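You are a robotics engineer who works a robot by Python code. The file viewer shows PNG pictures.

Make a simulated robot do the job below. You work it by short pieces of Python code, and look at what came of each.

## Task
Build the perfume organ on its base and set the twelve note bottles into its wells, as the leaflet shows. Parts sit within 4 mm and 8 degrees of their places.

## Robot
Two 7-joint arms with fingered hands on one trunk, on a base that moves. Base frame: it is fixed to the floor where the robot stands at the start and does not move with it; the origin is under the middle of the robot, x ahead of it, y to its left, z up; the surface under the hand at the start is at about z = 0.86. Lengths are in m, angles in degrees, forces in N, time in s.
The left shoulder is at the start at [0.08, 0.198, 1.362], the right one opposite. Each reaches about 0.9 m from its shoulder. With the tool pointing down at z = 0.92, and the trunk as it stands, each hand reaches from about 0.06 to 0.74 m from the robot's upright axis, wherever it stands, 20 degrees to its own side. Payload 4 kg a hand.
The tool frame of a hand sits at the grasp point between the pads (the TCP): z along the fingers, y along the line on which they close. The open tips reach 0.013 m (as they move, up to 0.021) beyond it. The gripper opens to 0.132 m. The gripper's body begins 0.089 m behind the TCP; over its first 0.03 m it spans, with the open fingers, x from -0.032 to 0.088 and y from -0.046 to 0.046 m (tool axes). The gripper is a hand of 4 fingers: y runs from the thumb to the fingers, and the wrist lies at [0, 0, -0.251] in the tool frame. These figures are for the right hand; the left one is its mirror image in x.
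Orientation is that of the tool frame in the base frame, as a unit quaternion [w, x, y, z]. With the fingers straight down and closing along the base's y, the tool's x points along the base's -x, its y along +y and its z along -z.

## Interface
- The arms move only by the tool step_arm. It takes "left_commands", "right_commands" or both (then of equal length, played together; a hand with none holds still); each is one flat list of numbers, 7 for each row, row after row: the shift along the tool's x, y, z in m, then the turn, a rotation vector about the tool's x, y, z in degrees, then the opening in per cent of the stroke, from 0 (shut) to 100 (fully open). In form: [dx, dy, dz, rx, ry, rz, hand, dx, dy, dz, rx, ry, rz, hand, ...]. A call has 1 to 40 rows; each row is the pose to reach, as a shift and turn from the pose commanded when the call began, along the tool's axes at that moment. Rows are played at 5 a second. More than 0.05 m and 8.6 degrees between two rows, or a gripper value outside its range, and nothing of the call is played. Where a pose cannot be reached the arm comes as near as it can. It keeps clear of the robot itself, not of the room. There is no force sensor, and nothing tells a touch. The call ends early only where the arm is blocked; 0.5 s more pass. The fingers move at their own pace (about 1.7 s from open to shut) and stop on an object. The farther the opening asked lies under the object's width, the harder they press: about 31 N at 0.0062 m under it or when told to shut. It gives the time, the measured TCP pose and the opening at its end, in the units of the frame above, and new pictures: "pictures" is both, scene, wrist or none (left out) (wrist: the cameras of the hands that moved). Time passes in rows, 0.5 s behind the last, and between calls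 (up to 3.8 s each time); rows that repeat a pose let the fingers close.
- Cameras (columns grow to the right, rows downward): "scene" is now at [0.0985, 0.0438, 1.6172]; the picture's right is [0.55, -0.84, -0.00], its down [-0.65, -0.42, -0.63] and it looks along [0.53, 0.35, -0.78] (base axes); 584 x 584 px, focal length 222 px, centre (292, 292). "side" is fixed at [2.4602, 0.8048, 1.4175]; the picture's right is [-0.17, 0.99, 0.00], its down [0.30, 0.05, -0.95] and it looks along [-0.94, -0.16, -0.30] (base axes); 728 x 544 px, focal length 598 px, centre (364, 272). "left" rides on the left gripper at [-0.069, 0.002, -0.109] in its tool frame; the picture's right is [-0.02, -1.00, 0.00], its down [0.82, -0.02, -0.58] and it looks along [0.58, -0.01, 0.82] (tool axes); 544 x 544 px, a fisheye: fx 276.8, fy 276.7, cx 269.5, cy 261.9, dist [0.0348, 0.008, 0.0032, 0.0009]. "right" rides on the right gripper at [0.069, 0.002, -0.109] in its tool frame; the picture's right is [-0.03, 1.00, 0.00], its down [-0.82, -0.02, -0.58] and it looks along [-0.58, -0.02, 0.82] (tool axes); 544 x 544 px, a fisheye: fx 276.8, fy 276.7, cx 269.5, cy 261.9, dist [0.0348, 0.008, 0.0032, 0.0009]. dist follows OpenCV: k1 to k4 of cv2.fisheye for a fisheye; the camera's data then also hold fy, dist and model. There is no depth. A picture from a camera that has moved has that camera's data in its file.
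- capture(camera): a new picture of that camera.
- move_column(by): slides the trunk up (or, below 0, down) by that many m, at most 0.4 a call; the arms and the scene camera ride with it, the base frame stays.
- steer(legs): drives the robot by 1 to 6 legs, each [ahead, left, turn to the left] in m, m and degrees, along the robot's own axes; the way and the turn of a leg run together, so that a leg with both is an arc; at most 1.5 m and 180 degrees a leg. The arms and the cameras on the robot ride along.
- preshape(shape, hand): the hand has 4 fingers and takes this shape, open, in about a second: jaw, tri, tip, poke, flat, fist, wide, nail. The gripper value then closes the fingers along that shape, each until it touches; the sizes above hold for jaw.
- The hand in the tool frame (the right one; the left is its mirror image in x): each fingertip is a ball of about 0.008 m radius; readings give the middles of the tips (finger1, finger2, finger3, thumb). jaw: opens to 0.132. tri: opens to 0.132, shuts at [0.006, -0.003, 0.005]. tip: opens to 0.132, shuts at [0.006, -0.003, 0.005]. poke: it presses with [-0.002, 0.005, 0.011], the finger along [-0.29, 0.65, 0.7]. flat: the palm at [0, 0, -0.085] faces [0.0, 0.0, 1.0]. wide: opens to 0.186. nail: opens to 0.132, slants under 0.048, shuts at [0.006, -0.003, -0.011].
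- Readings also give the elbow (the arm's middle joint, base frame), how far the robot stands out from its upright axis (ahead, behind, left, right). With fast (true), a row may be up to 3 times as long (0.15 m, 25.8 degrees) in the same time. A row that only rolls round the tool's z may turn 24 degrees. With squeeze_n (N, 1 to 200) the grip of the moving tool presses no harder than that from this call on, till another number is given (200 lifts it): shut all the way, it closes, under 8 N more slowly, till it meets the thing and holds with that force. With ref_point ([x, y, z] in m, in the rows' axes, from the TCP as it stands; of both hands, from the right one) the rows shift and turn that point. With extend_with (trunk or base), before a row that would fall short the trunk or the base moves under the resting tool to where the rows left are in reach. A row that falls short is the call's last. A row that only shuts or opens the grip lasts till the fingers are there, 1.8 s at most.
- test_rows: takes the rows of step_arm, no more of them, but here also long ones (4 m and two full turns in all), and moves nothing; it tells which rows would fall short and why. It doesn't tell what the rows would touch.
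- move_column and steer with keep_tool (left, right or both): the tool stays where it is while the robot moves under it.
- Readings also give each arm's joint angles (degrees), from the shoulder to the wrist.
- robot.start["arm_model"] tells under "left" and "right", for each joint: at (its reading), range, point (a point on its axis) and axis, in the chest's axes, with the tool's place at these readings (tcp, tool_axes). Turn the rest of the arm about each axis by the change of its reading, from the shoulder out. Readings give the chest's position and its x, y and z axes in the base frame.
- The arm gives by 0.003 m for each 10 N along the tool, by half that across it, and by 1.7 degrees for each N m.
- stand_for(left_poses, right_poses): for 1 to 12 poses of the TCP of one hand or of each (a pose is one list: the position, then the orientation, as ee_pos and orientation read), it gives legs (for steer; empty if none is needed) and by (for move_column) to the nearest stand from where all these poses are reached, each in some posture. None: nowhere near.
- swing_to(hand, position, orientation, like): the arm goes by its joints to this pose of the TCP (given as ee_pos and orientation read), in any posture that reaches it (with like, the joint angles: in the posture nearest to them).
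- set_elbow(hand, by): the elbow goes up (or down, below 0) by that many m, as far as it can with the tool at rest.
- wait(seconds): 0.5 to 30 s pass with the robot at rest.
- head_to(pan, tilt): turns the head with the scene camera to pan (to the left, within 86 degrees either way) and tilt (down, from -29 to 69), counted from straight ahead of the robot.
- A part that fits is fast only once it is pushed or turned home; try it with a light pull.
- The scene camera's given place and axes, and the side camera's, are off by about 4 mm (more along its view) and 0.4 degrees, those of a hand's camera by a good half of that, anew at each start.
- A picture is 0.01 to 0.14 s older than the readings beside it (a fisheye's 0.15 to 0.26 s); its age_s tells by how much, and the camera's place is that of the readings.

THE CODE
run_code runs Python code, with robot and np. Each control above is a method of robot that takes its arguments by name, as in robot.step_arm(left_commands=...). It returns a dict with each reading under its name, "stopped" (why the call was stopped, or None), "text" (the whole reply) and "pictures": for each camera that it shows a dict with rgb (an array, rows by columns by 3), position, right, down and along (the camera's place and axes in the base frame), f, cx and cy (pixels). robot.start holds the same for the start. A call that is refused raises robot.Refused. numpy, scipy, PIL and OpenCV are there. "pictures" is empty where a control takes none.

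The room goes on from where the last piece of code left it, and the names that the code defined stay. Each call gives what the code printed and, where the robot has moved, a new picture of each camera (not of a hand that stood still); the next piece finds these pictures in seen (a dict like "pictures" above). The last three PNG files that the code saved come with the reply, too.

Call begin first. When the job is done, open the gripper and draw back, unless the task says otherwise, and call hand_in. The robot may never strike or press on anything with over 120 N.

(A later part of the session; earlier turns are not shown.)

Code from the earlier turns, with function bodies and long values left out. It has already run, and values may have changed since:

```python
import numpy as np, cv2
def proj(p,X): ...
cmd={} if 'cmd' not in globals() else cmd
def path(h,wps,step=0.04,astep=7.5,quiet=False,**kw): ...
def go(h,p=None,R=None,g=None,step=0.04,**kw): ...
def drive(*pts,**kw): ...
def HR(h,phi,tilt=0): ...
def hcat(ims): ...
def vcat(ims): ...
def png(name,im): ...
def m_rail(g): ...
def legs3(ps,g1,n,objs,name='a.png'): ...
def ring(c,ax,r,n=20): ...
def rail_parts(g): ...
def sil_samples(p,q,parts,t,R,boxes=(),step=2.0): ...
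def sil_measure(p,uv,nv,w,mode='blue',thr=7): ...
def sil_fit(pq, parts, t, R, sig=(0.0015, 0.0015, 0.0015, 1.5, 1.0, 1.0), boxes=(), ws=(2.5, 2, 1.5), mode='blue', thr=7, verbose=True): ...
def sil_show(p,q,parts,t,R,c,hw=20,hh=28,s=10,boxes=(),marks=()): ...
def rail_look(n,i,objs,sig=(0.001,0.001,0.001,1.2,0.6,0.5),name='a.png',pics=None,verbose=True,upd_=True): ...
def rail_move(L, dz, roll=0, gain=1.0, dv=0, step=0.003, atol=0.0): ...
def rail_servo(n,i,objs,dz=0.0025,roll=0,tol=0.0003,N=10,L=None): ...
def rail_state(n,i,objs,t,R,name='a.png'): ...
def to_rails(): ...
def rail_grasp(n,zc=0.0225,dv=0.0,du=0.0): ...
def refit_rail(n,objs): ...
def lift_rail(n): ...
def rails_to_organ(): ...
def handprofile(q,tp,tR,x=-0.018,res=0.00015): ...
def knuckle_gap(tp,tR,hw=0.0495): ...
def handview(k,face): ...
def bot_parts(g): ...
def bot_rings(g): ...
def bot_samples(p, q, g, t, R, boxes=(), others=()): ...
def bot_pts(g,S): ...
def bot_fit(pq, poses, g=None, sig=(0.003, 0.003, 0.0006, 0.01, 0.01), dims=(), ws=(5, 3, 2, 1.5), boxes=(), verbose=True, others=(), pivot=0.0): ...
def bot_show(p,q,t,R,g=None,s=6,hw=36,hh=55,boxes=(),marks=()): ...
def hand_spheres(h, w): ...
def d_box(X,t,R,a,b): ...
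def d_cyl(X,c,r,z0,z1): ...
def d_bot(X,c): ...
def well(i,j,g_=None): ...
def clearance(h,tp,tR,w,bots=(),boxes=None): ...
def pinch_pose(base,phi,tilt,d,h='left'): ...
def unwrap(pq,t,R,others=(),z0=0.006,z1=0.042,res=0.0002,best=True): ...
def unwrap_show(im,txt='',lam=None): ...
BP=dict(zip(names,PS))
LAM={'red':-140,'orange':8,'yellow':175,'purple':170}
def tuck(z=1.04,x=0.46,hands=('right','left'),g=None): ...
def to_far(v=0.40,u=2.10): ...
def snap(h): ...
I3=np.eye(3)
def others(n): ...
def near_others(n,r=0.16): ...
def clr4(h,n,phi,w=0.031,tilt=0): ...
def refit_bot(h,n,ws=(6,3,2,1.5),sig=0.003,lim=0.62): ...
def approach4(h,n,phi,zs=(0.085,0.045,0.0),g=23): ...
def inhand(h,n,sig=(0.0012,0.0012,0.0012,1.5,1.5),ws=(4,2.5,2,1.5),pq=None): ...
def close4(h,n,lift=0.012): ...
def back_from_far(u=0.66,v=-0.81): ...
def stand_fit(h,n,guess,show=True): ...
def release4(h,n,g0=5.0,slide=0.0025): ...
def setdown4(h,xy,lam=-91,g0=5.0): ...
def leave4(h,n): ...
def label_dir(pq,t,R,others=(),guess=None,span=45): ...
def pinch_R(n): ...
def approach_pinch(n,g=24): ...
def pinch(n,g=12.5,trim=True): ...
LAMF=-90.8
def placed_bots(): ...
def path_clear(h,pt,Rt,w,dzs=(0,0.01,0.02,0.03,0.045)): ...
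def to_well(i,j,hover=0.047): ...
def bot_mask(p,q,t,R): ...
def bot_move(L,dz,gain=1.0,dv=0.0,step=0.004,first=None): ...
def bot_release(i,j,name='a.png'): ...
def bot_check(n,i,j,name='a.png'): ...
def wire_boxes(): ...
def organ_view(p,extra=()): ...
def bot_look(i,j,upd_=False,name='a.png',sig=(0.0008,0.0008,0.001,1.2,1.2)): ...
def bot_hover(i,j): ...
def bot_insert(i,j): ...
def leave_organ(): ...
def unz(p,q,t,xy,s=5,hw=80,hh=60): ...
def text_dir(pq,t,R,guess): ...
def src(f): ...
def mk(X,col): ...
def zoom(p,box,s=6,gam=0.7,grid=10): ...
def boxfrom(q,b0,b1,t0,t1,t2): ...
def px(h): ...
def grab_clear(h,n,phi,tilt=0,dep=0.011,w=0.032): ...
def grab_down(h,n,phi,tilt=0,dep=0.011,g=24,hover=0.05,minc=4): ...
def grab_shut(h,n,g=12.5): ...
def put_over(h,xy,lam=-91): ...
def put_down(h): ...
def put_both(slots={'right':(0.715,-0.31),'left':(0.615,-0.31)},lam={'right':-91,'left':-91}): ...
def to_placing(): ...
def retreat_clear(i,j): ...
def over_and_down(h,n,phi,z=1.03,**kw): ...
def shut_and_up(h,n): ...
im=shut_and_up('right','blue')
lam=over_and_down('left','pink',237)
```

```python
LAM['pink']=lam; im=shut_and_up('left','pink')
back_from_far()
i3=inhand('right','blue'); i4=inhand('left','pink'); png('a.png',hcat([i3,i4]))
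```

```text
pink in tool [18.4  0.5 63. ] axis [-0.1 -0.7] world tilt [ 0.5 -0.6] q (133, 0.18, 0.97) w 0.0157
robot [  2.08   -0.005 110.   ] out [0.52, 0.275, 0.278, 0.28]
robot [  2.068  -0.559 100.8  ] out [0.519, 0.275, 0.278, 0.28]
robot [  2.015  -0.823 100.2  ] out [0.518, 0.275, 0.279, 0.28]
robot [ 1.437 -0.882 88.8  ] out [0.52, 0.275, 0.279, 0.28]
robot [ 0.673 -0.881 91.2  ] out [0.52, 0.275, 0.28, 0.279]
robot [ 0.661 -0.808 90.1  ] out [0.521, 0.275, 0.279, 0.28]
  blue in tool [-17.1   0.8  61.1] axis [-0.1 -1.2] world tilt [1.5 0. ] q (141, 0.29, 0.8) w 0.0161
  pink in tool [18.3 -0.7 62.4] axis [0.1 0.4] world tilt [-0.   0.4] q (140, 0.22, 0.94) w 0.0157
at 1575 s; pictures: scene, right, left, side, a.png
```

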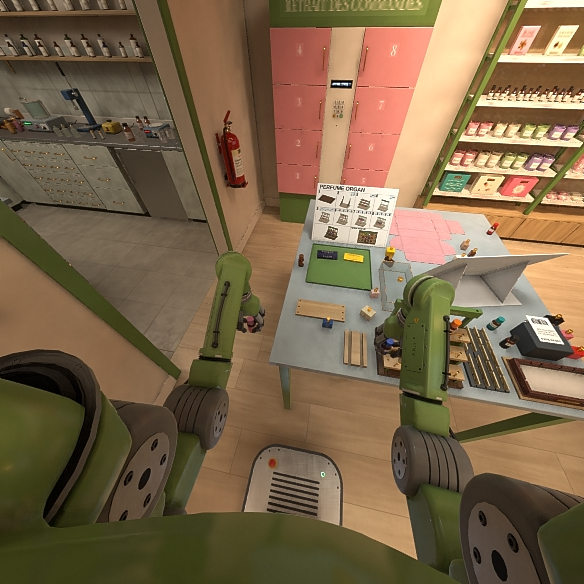

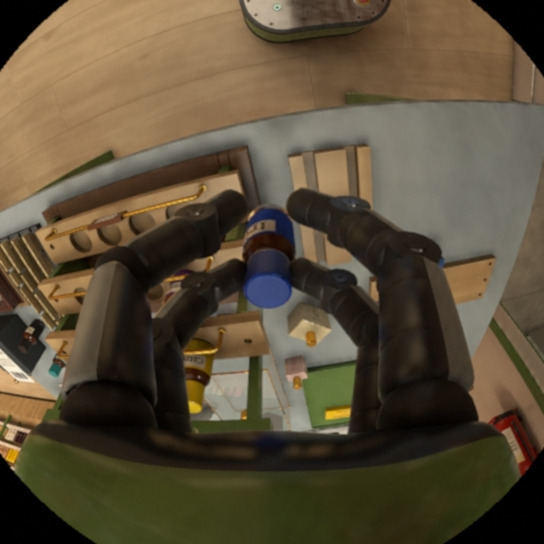

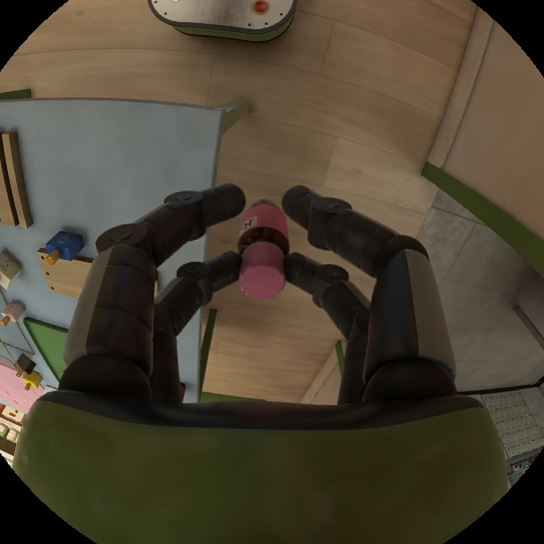

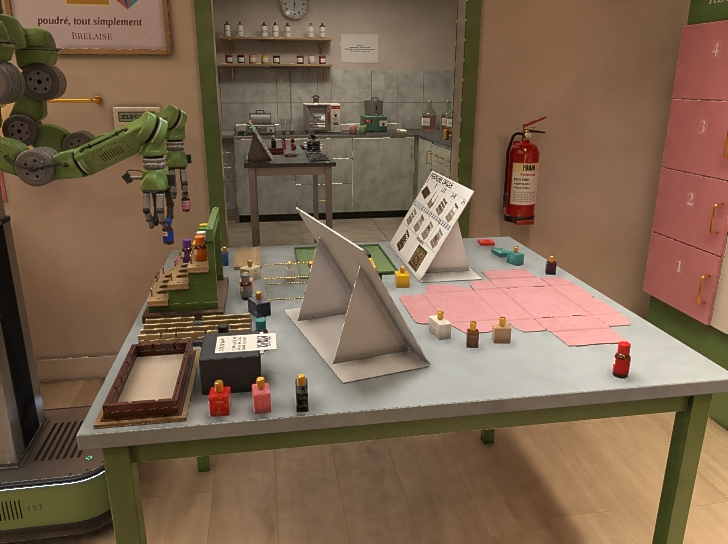

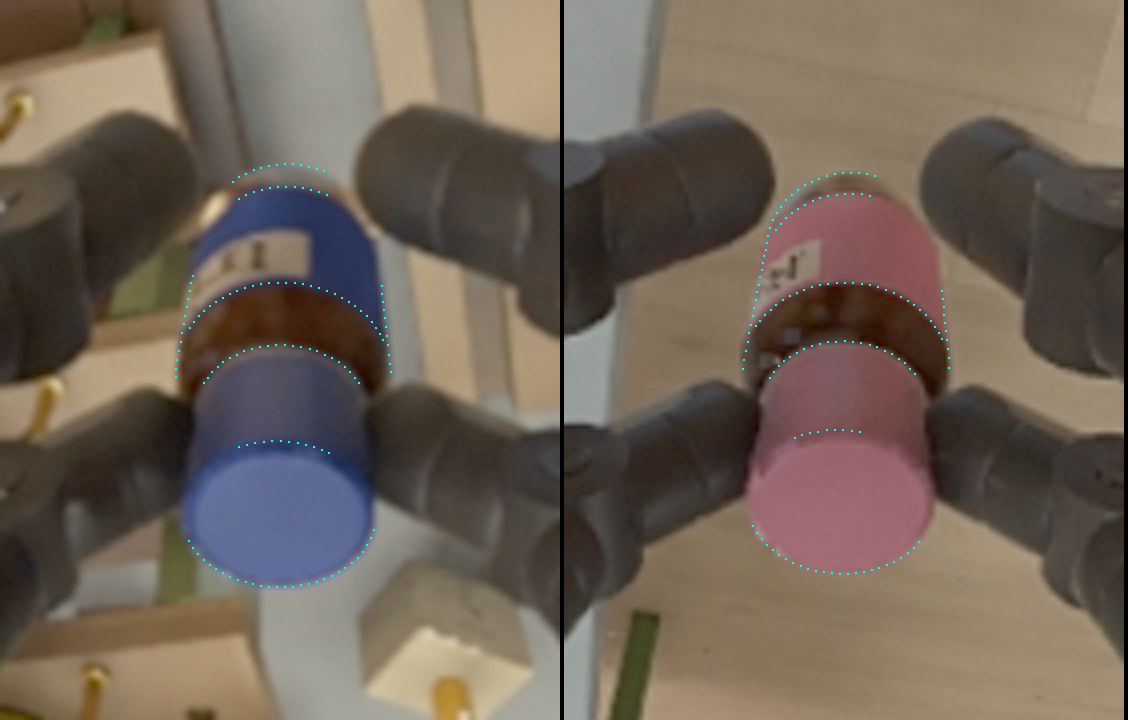

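```python
put_both(lam={'right':-91,'left':-86}); to_placing()
```

```text
blue clear [('rack', 41.8), ('table', 47.7), ('pblue', 65.6)]
  blue in tool [-16.7   0.4  61. ] axis [-0.4 -0.1] world tilt [-0.4  0.9] q (135, 0.37, 0.81) w 0.0157
  in-hand height change mm 0.7
  blue moved [0.2 0.7 0.3] q (192, 0.32, 0.86) tcp-cmd [-1.2  0.8  2. ] base in tool [-17.2  -0.   91.3]
pink clear [('table', 49.3), ('blue', 71.6), ('pblue', 102.1)]
  pink in tool [18.1  0.1 62.4] axis [ 0.2 -0.6] world tilt [-0.2  1.1] q (131, 0.22, 0.89) w 0.0157
  in-hand height change mm 0.3
  pink moved [ 1.5 -0.4  0.5] q (182, 0.26, 0.93) tcp-cmd [1.6 0.2 3.8] base in tool [17.8  0.7 94. ]
robot [ 0.661 -0.857 89.9  ] out [0.515, 0.275, 0.29, 0.284]
robot [ 1.039 -0.852 90.1  ] out [0.521, 0.275, 0.292, 0.282]
at 1608 s; pictures: scene, right, left, side, a.png
```

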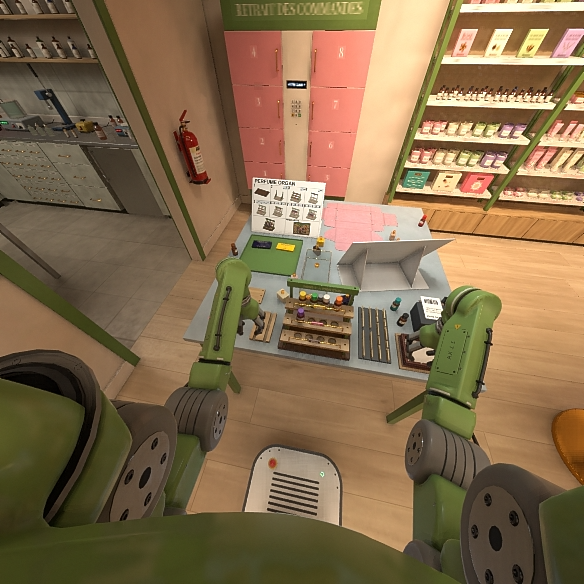

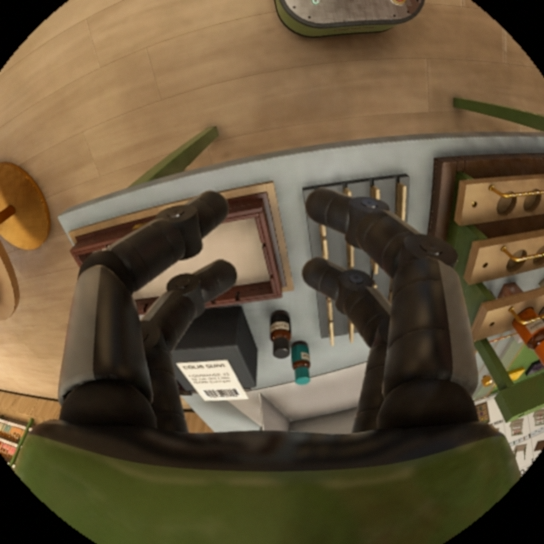

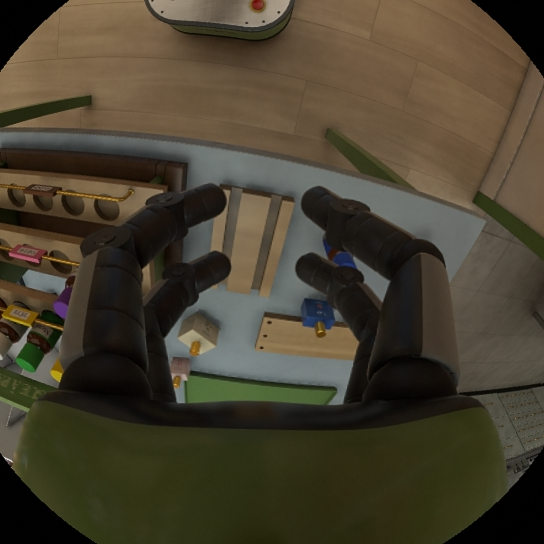

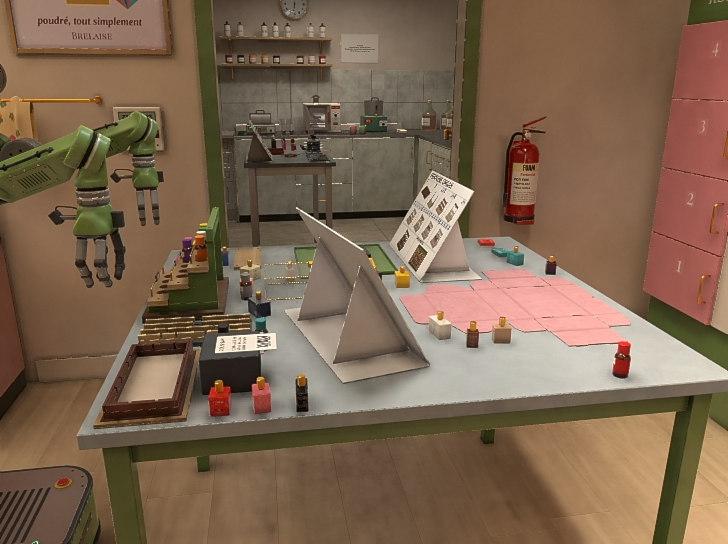

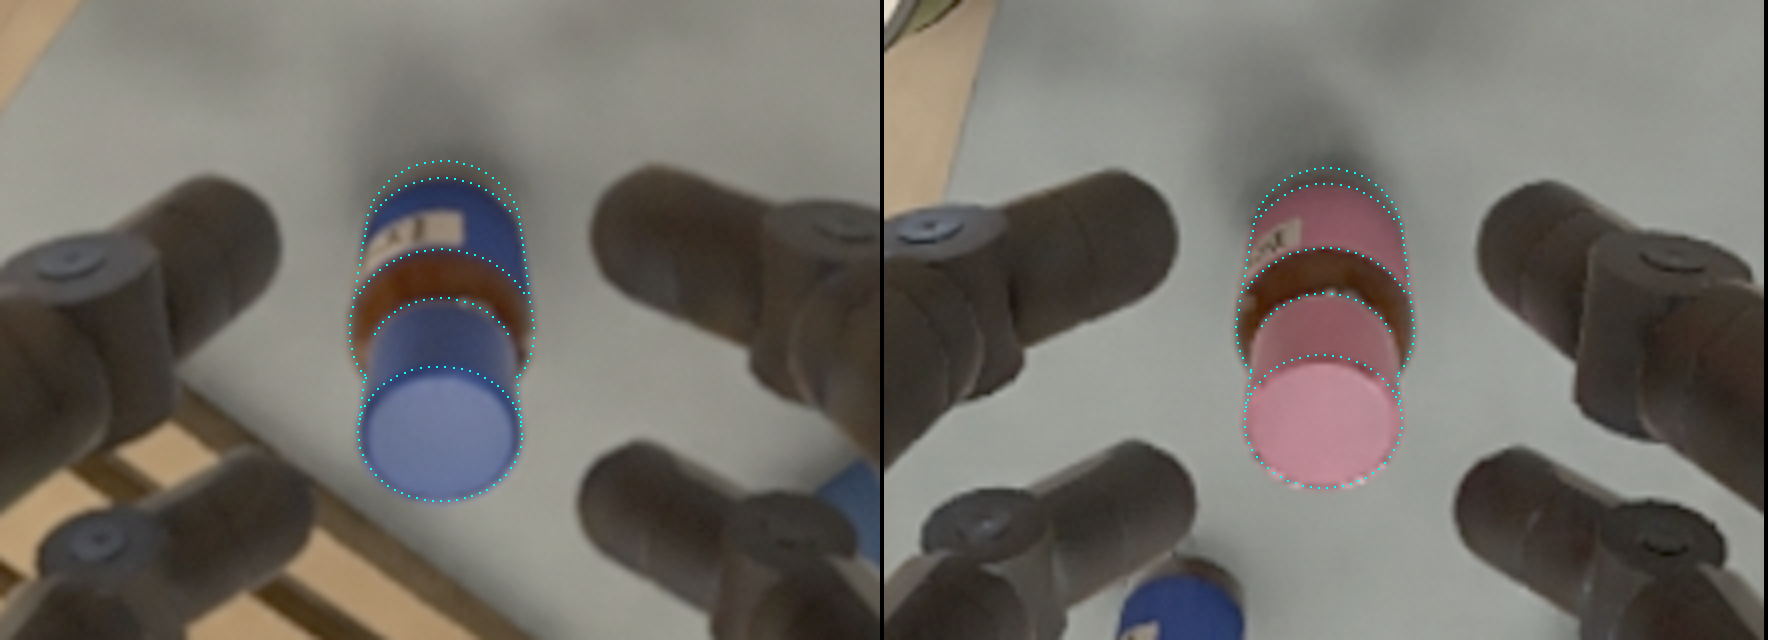

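```python
PSI=20
im=approach_pinch('pink'); im2=pinch('pink'); png('b.png',hcat([im,im2]))
assert retreat_clear(2,1)>1
L=bot_hover(2,1)
```

```text
clear [('blue', 26.0), ('table', 43.3), ('pblue', 88.2)]
  pink moved [-2.4 -0.9  0.1] q (193, 0.28, 0.89) tcp-cmd [-0.6 -1.4  1.6] base in tool [ -9.7  -1.8 113.4]
  label -84.5 [(np.float64(-84.5), np.float64(5.2))]
  pink moved [ 0.8 -0.2 -0.2] q (215, 0.26, 0.92) tcp-cmd [ 3.4  1.7 -1.3] base in tool [-3.4 -2.8 83.5]
  pink moved [ 1.2 -0.4  0.4] q (251, 0.26, 0.88) tcp-cmd [-0.1  1.   2. ] base in tool [-0.1  0.3 64.4]
  cap - pinch (tool) mm [-2.3  0.5  1.6]
  pink moved [-0.2  0.6  0.5] q (253, 0.25, 0.88) tcp-cmd [0.4 0.5 1. ] base in tool [ 3.1 -0.3 62.7]
  cap - pinch (tool) mm [ 0.9 -0.1 -0.1]
  label -85.1 [(np.float64(-85.1), np.float64(5.0))]
  pink in tool [ 3.1 -0.1 63.2] axis [14.6 -0.4] world tilt [-0.4 -0.7] q (150, 0.24, 0.93) w 0.0155
  tips [[-18.0, 16.0, 5.0], [18.0, 18.0, 6.0], [19.0, -18.0, 5.0], [-18.0, -16.0, 5.0]]
 retreat [[('purple', 2.7), ('rail_yellow', 5.0)], [('purple', 9.2), ('rail_yellow', 12.5)], [('purple', 28.9), ('rail_yellow', 31.9)]]
 path clear [('purple', 5.0), ('rail_yellow', 6.4), ('rail_pink', 6.5), ('shelf_3', 11.6)]
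  base-well [  0.6 -14.9  48.2] fit [  0.4 -15.2  48.4] tilt [0.7 0.1] | tcp-cmd [ 1.  -0.1  1.9] (819, 0.33) (146, 0.23, 0.88) [('white', 36.3), ('purple', 38.2)]
  base-well [-0.4 -1.8 33.8] fit [-0.2 -1.7 34. ] tilt [-0.1 -0.1] | tcp-cmd [-0.5 -0.9 -0.1] (761, 0.35) (142, 0.24, 0.89) [('rail_yellow', 19.7), ('white', 22.1)]
  base-well [ 0.4 -0.4 11.9] fit [ 0.3 -0.7 11.9] tilt [0.3 0.3] | tcp-cmd [ 0.6  0.1 -0.6] (717, 0.38) (120, 0.19, 0.88) [('rail_yellow', 9.0), ('purple', 9.2)]
at 1628 s; pictures: scene, left, side, b.png, a.png
```

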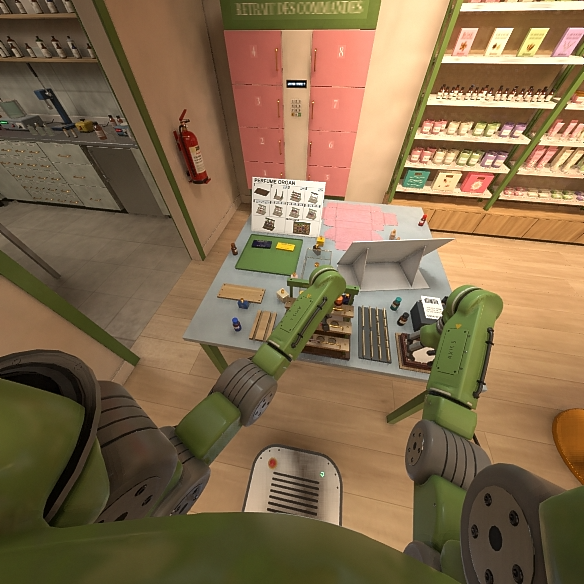

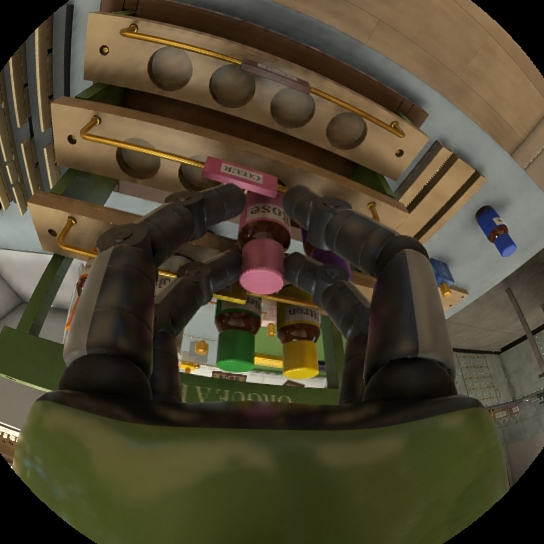

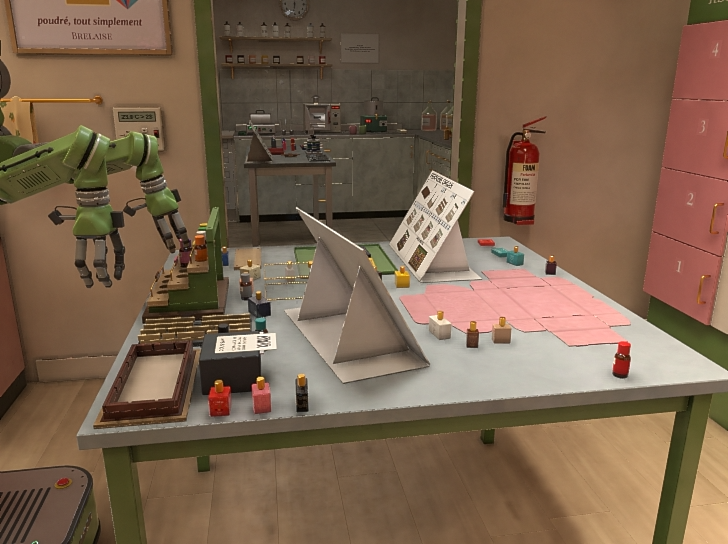

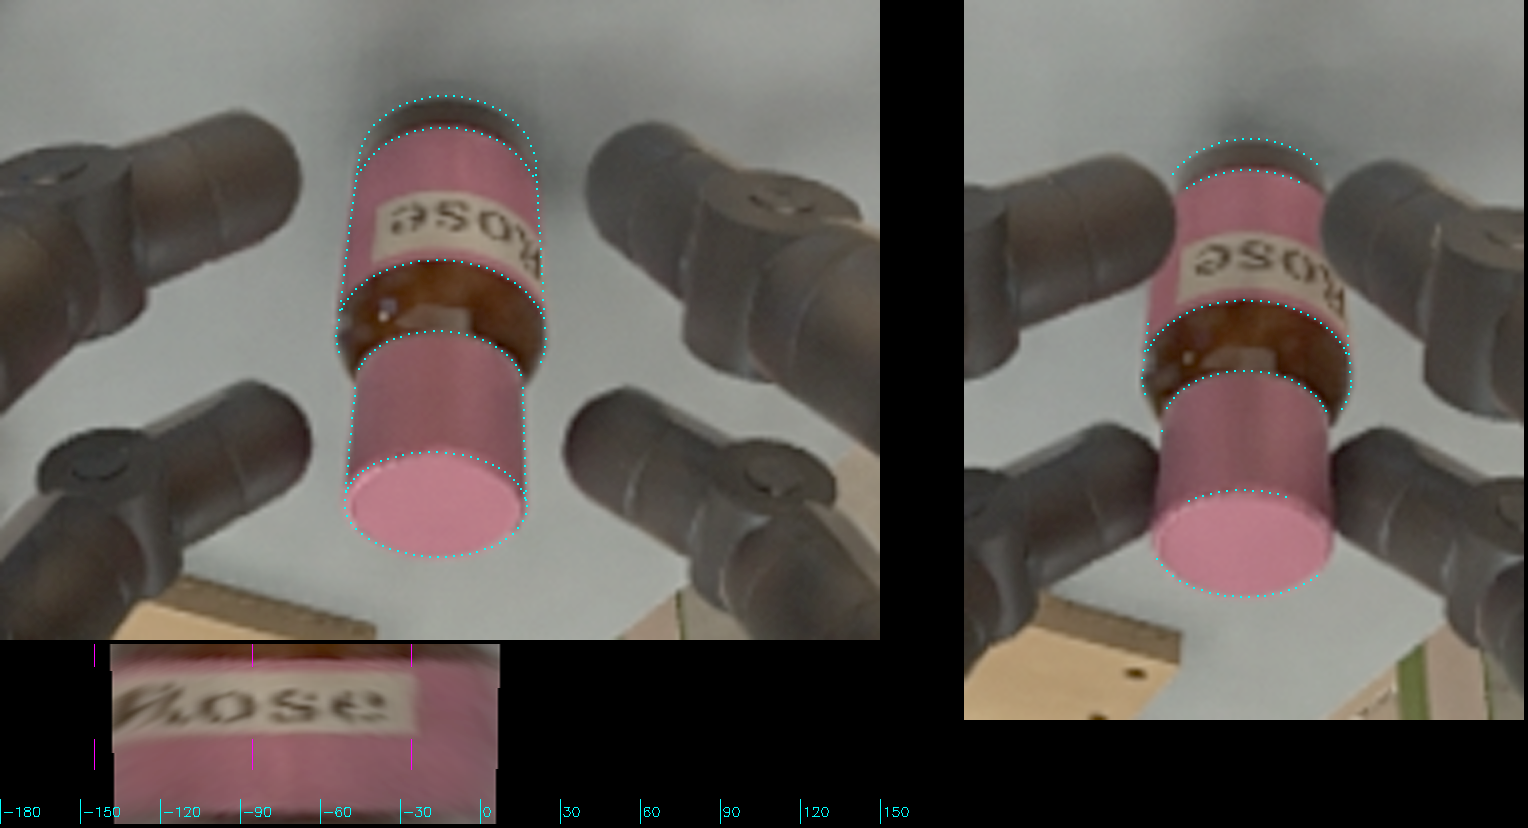

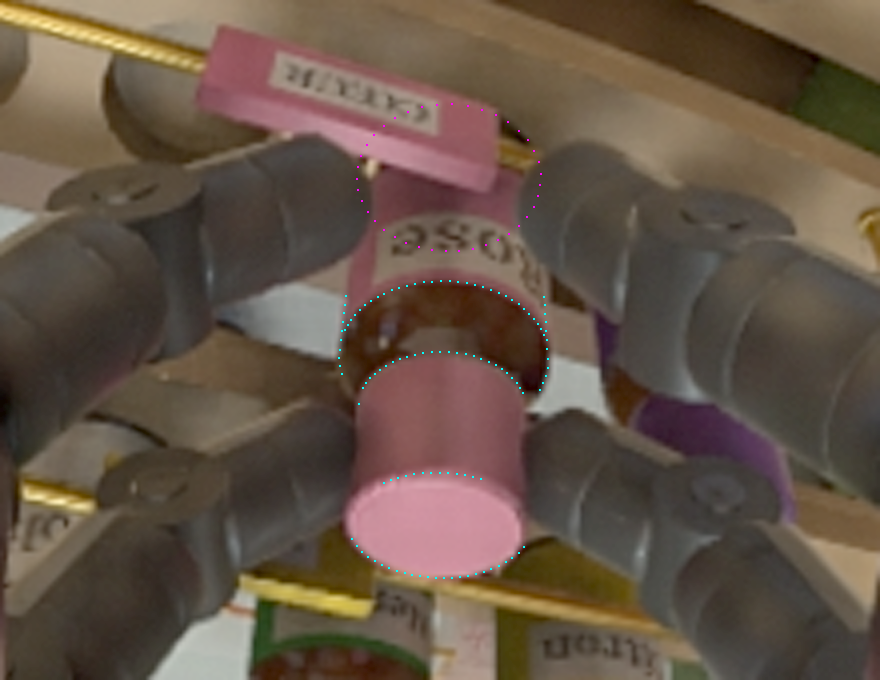

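```python
L=bot_insert(2,1); im=bot_release(2,1,name='c.png'); LAM['pink']=LAMF
leave_organ()
im=approach_pinch('blue'); im2=pinch('blue'); png('b.png',hcat([im,im2]))
assert retreat_clear(2,2)>1
L=bot_hover(2,2)
```

```text
base-well [-0.1  0.1  3.2] fit [ 0.7 -0.6  3.9] tilt [-0.6  0.7] | tcp-cmd [-0.3  0.3 -0.7] (651, 0.35) (111, 0.18, 0.95) [('purple', 5.7), ('rail_yellow', 6.4)]
  base-well [ 0.   0.7 -0.1] fit [0.7 0.1 0.5] tilt [0.  0.5] | tcp-cmd [-0.1  0.8  0.7] (672, 0.35) (115, 0.19, 0.92) [('purple', 4.9), ('rail_yellow', 5.8)]
  pink placed: off mm [0.5 0.  0.5] tilt [0.3 0.2] (158, 0.18, 0.94)
  label -77.3 [(np.float64(-77.3), np.float64(6.3))]
 clear [('rack', 24.1), ('table', 43.3), ('pblue', 88.5)]
  blue moved [0.6 1.6 0.2] q (188, 0.32, 0.77) tcp-cmd [ 4.4  0.9 -2.5] base in tool [ -7.7  -3.9 109.5]
  label -89.4 [(np.float64(-89.4), np.float64(14.9))]
  blue moved [-0.4  0.2 -0.3] q (222, 0.29, 0.85) tcp-cmd [-2.9  0.8 -0.3] base in tool [-4.8  2.2 84.3]
  blue moved [ 1.8 -2.3 -0.6] q (237, 0.29, 0.86) tcp-cmd [ 0.7 -2.4  0.7] base in tool [ 1.7  1.1 64.5]
  cap - pinch (tool) mm [-0.5  1.1  0.6]
  label -89.7 [(np.float64(-89.7), np.float64(11.7))]
  blue in tool [ 2.8  1.4 65.5] axis [13.5 -1.8] world tilt [-1.2 -1.8] q (140, 0.34, 0.91) w 0.0162
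  tips [[-19.0, 16.0, 5.0], [18.0, 17.0, 5.0], [18.0, -17.0, 6.0], [-18.0, -16.0, 5.0]]
 retreat [[('pink', 4.0), ('rail_yellow', 4.2)], [('pink', 11.2), ('rail_yellow', 13.9)], [('pink', 31.0), ('rail_yellow', 32.6)]]
 path clear [('rail_yellow', 5.6), ('pink', 6.4), ('shelf_3', 12.4), ('rail_pink', 14.6)]
  base-well [ -0.8 -13.4  46.1] fit [ -1.1 -13.5  46.2] tilt [0.5 0.2] | tcp-cmd [-0.4  1.7 -0.1] (620, 0.36) (145, 0.34, 0.8) [('orange', 33.5), ('pink', 38.1)]
  base-well [-1.1 -2.7 34.8] fit [-1.6 -2.6 35.1] tilt [0.8 0.4] | tcp-cmd [-1.1 -1.9  0.8] (606, 0.4) (139, 0.22, 0.88) [('orange', 21.8), ('rail_yellow', 25.6)]
  base-well [-0.4 -1.  13.2] fit [-0.  -2.4 13.5] tilt [-0.   1.2] | tcp-cmd [ 0.1 -1.1  0.7] (593, 0.39) (109, 0.29, 0.72) [('pink', 10.8), ('rail_yellow', 12.4)]
  base-well [ 0.2 -1.1 12.2] fit [ 0.4 -2.8 12.6] tilt [-0.2  1.4] | tcp-cmd [ 0.1 -0.6  0.4] (582, 0.36) (115, 0.38, 0.69) [('pink', 10.5), ('rail_yellow', 12.0)]
  base-well [ 0.4  0.7 11. ] fit [ 0.1  0.5 11.2] tilt [0.3 0.6] | tcp-cmd [ 0.3  1.3 -0.7] (595, 0.41) (108, 0.24, 0.93) [('rail_yellow', 10.0), ('pink', 10.0)]
at 1660 s; pictures: scene, left, side, c.png, b.png, a.png
```

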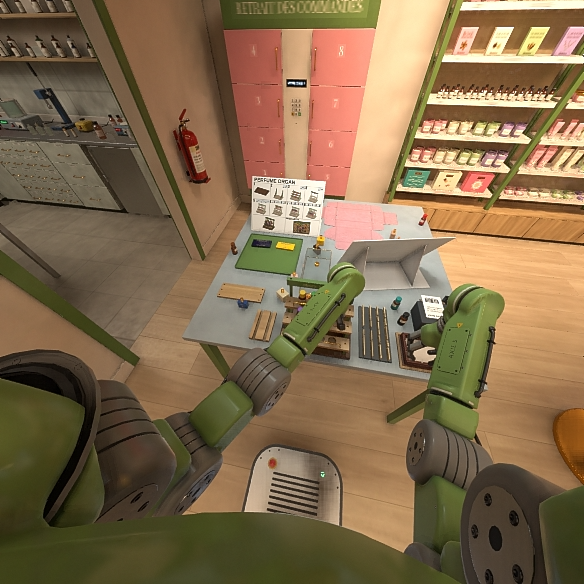

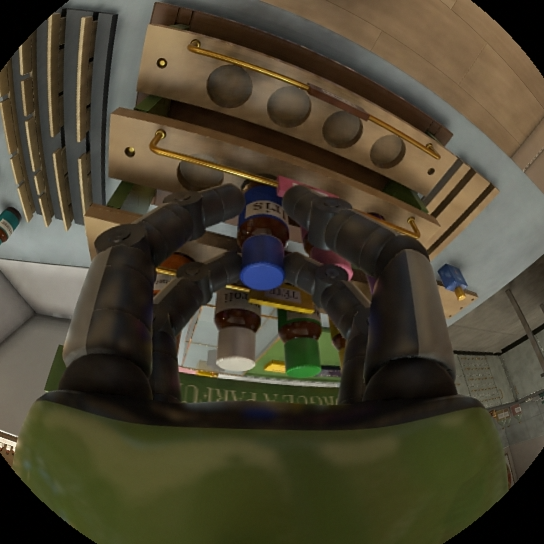

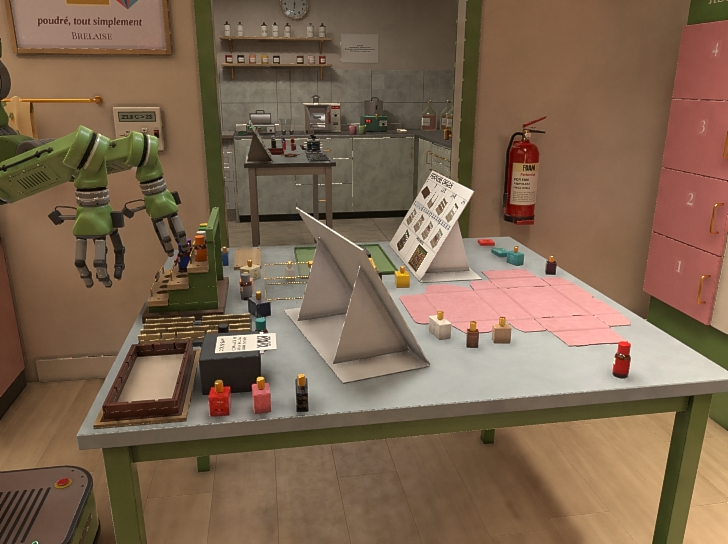

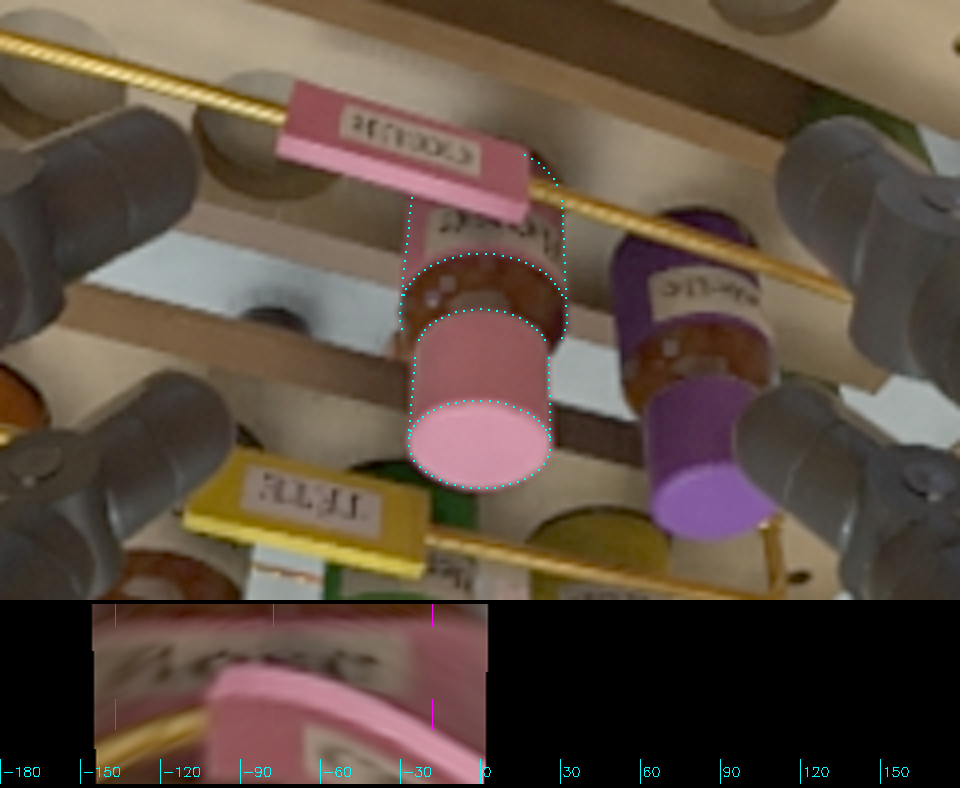

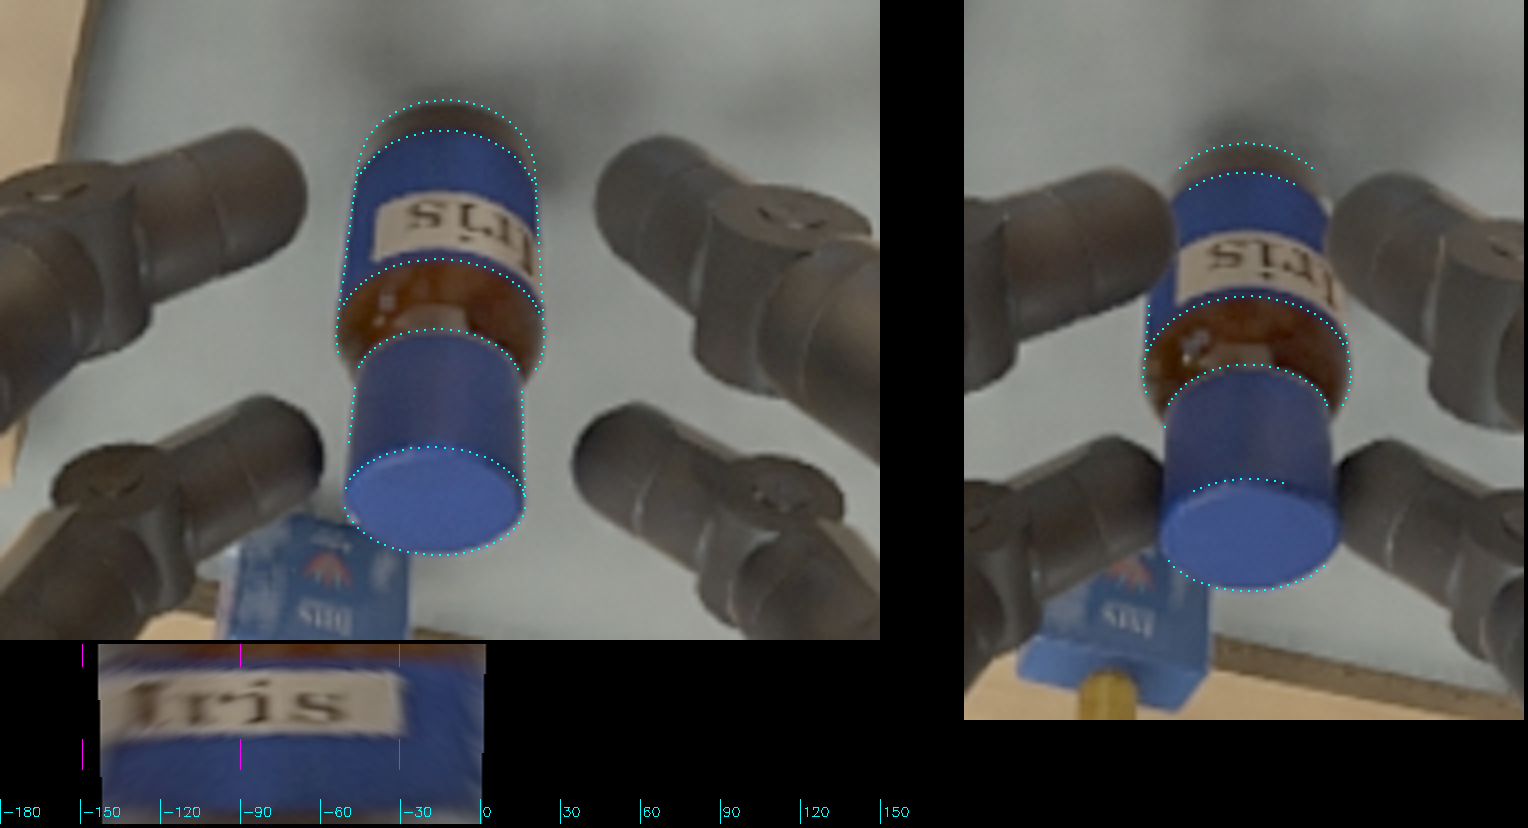

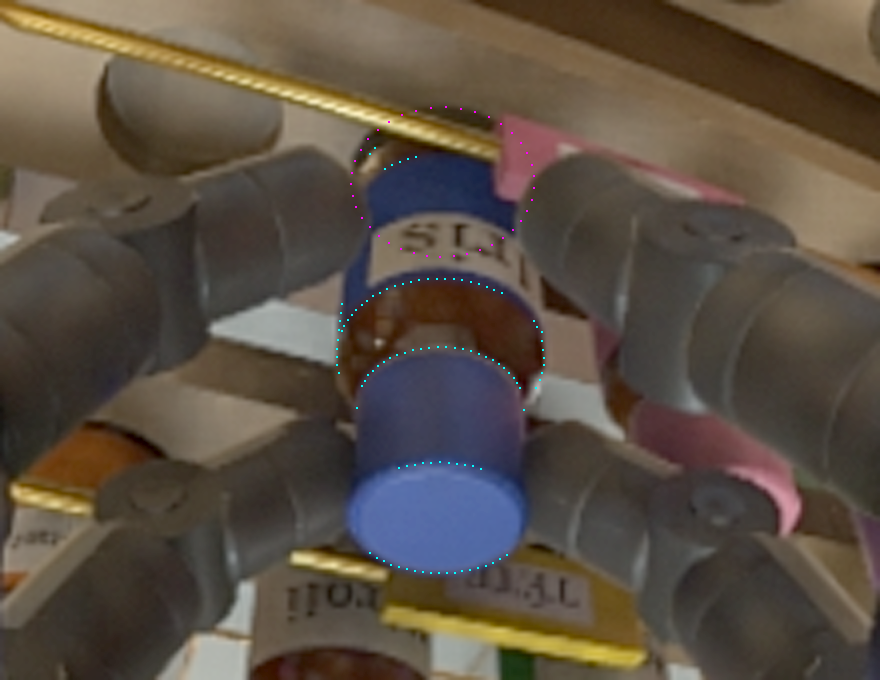

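```python
L=bot_insert(2,2); im=bot_release(2,2); LAM['blue']=LAMF
```

```text
base-well [1.1 0.2 4.1] fit [1.7 0.2 4. ] tilt [-0.3  0.4] | tcp-cmd [ 0.9 -0.1  0.1] (570, 0.36) (96, 0.19, 0.93) [('rail_yellow', 7.0), ('pink', 8.3)]
  base-well [0.9 0.3 0.1] fit [ 0.6 -0.2  0.4] tilt [0.3 0.7] | tcp-cmd [0.7 0.  0.9] (556, 0.38) (102, 0.22, 0.88) [('rail_yellow', 5.3), ('pink', 6.9)]
  blue placed: off mm [ 1.1 -1.3  0.3] tilt [-0.8  1.3] (159, 0.32, 0.76)
  label -88.1 [(np.float64(-88.1), np.float64(10.9))]
at 1669 s; pictures: scene, left, side, a.png
```

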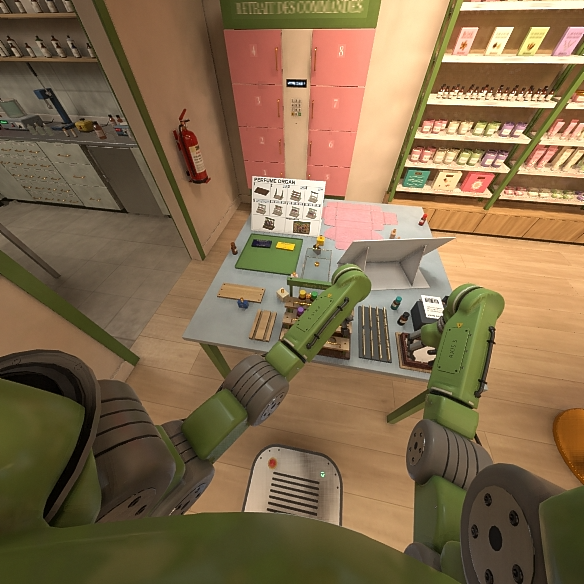

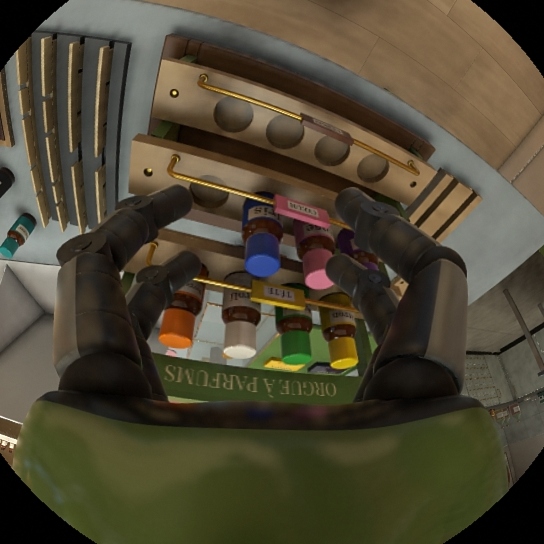

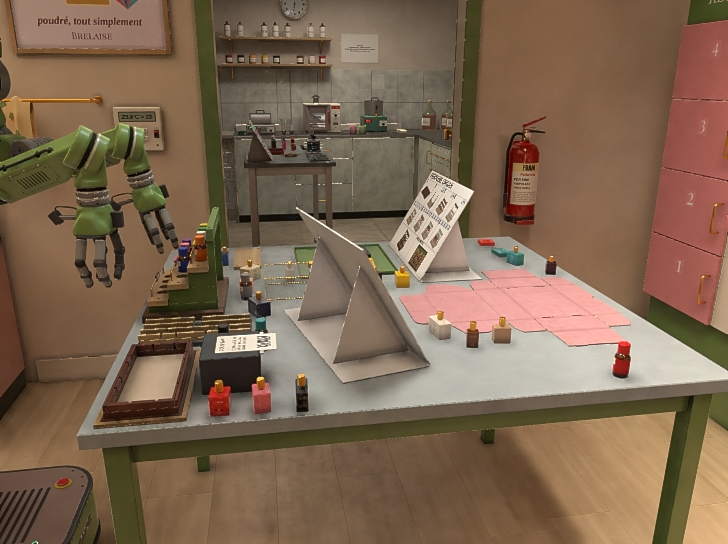

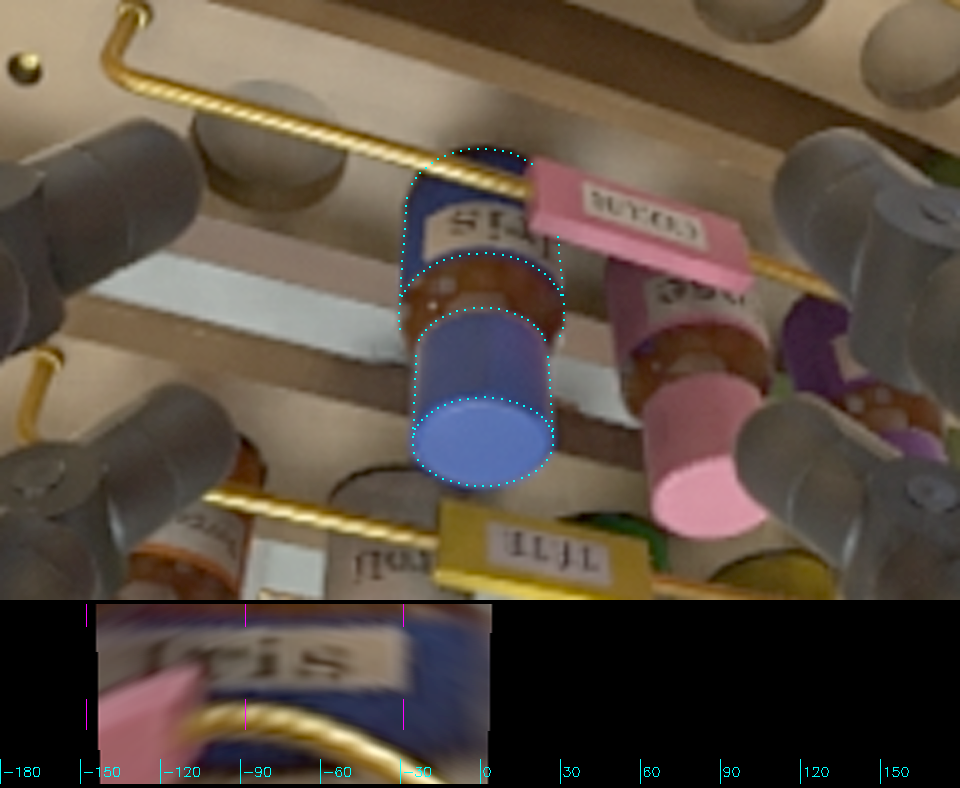

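```python
leave_organ()
PQ=[]
for pos,phi in (([1.39,-0.24,1.02],90),([1.31,-0.21,1.02],55)):
    go('right',pos,HR('right',phi,15),g=60,quiet=True); PQ.append(snap('right'))
png('a.png',hcat([cv2.resize(p['rgb'][60:420,90:450],None,fx=2.4,fy=2.4,interpolation=cv2.INTER_CUBIC) for p,q in PQ]))
for p,q in PQ: print([proj(q,BP[n][0]+[0,0,0.068]).round() for n in('teal','black')])
```

```text
[array([[299., 284.]]), array([[270., 248.]])]
[array([[304., 271.]]), array([[244., 252.]])]
at 1677 s; pictures: scene, right, left, side, a.png
```

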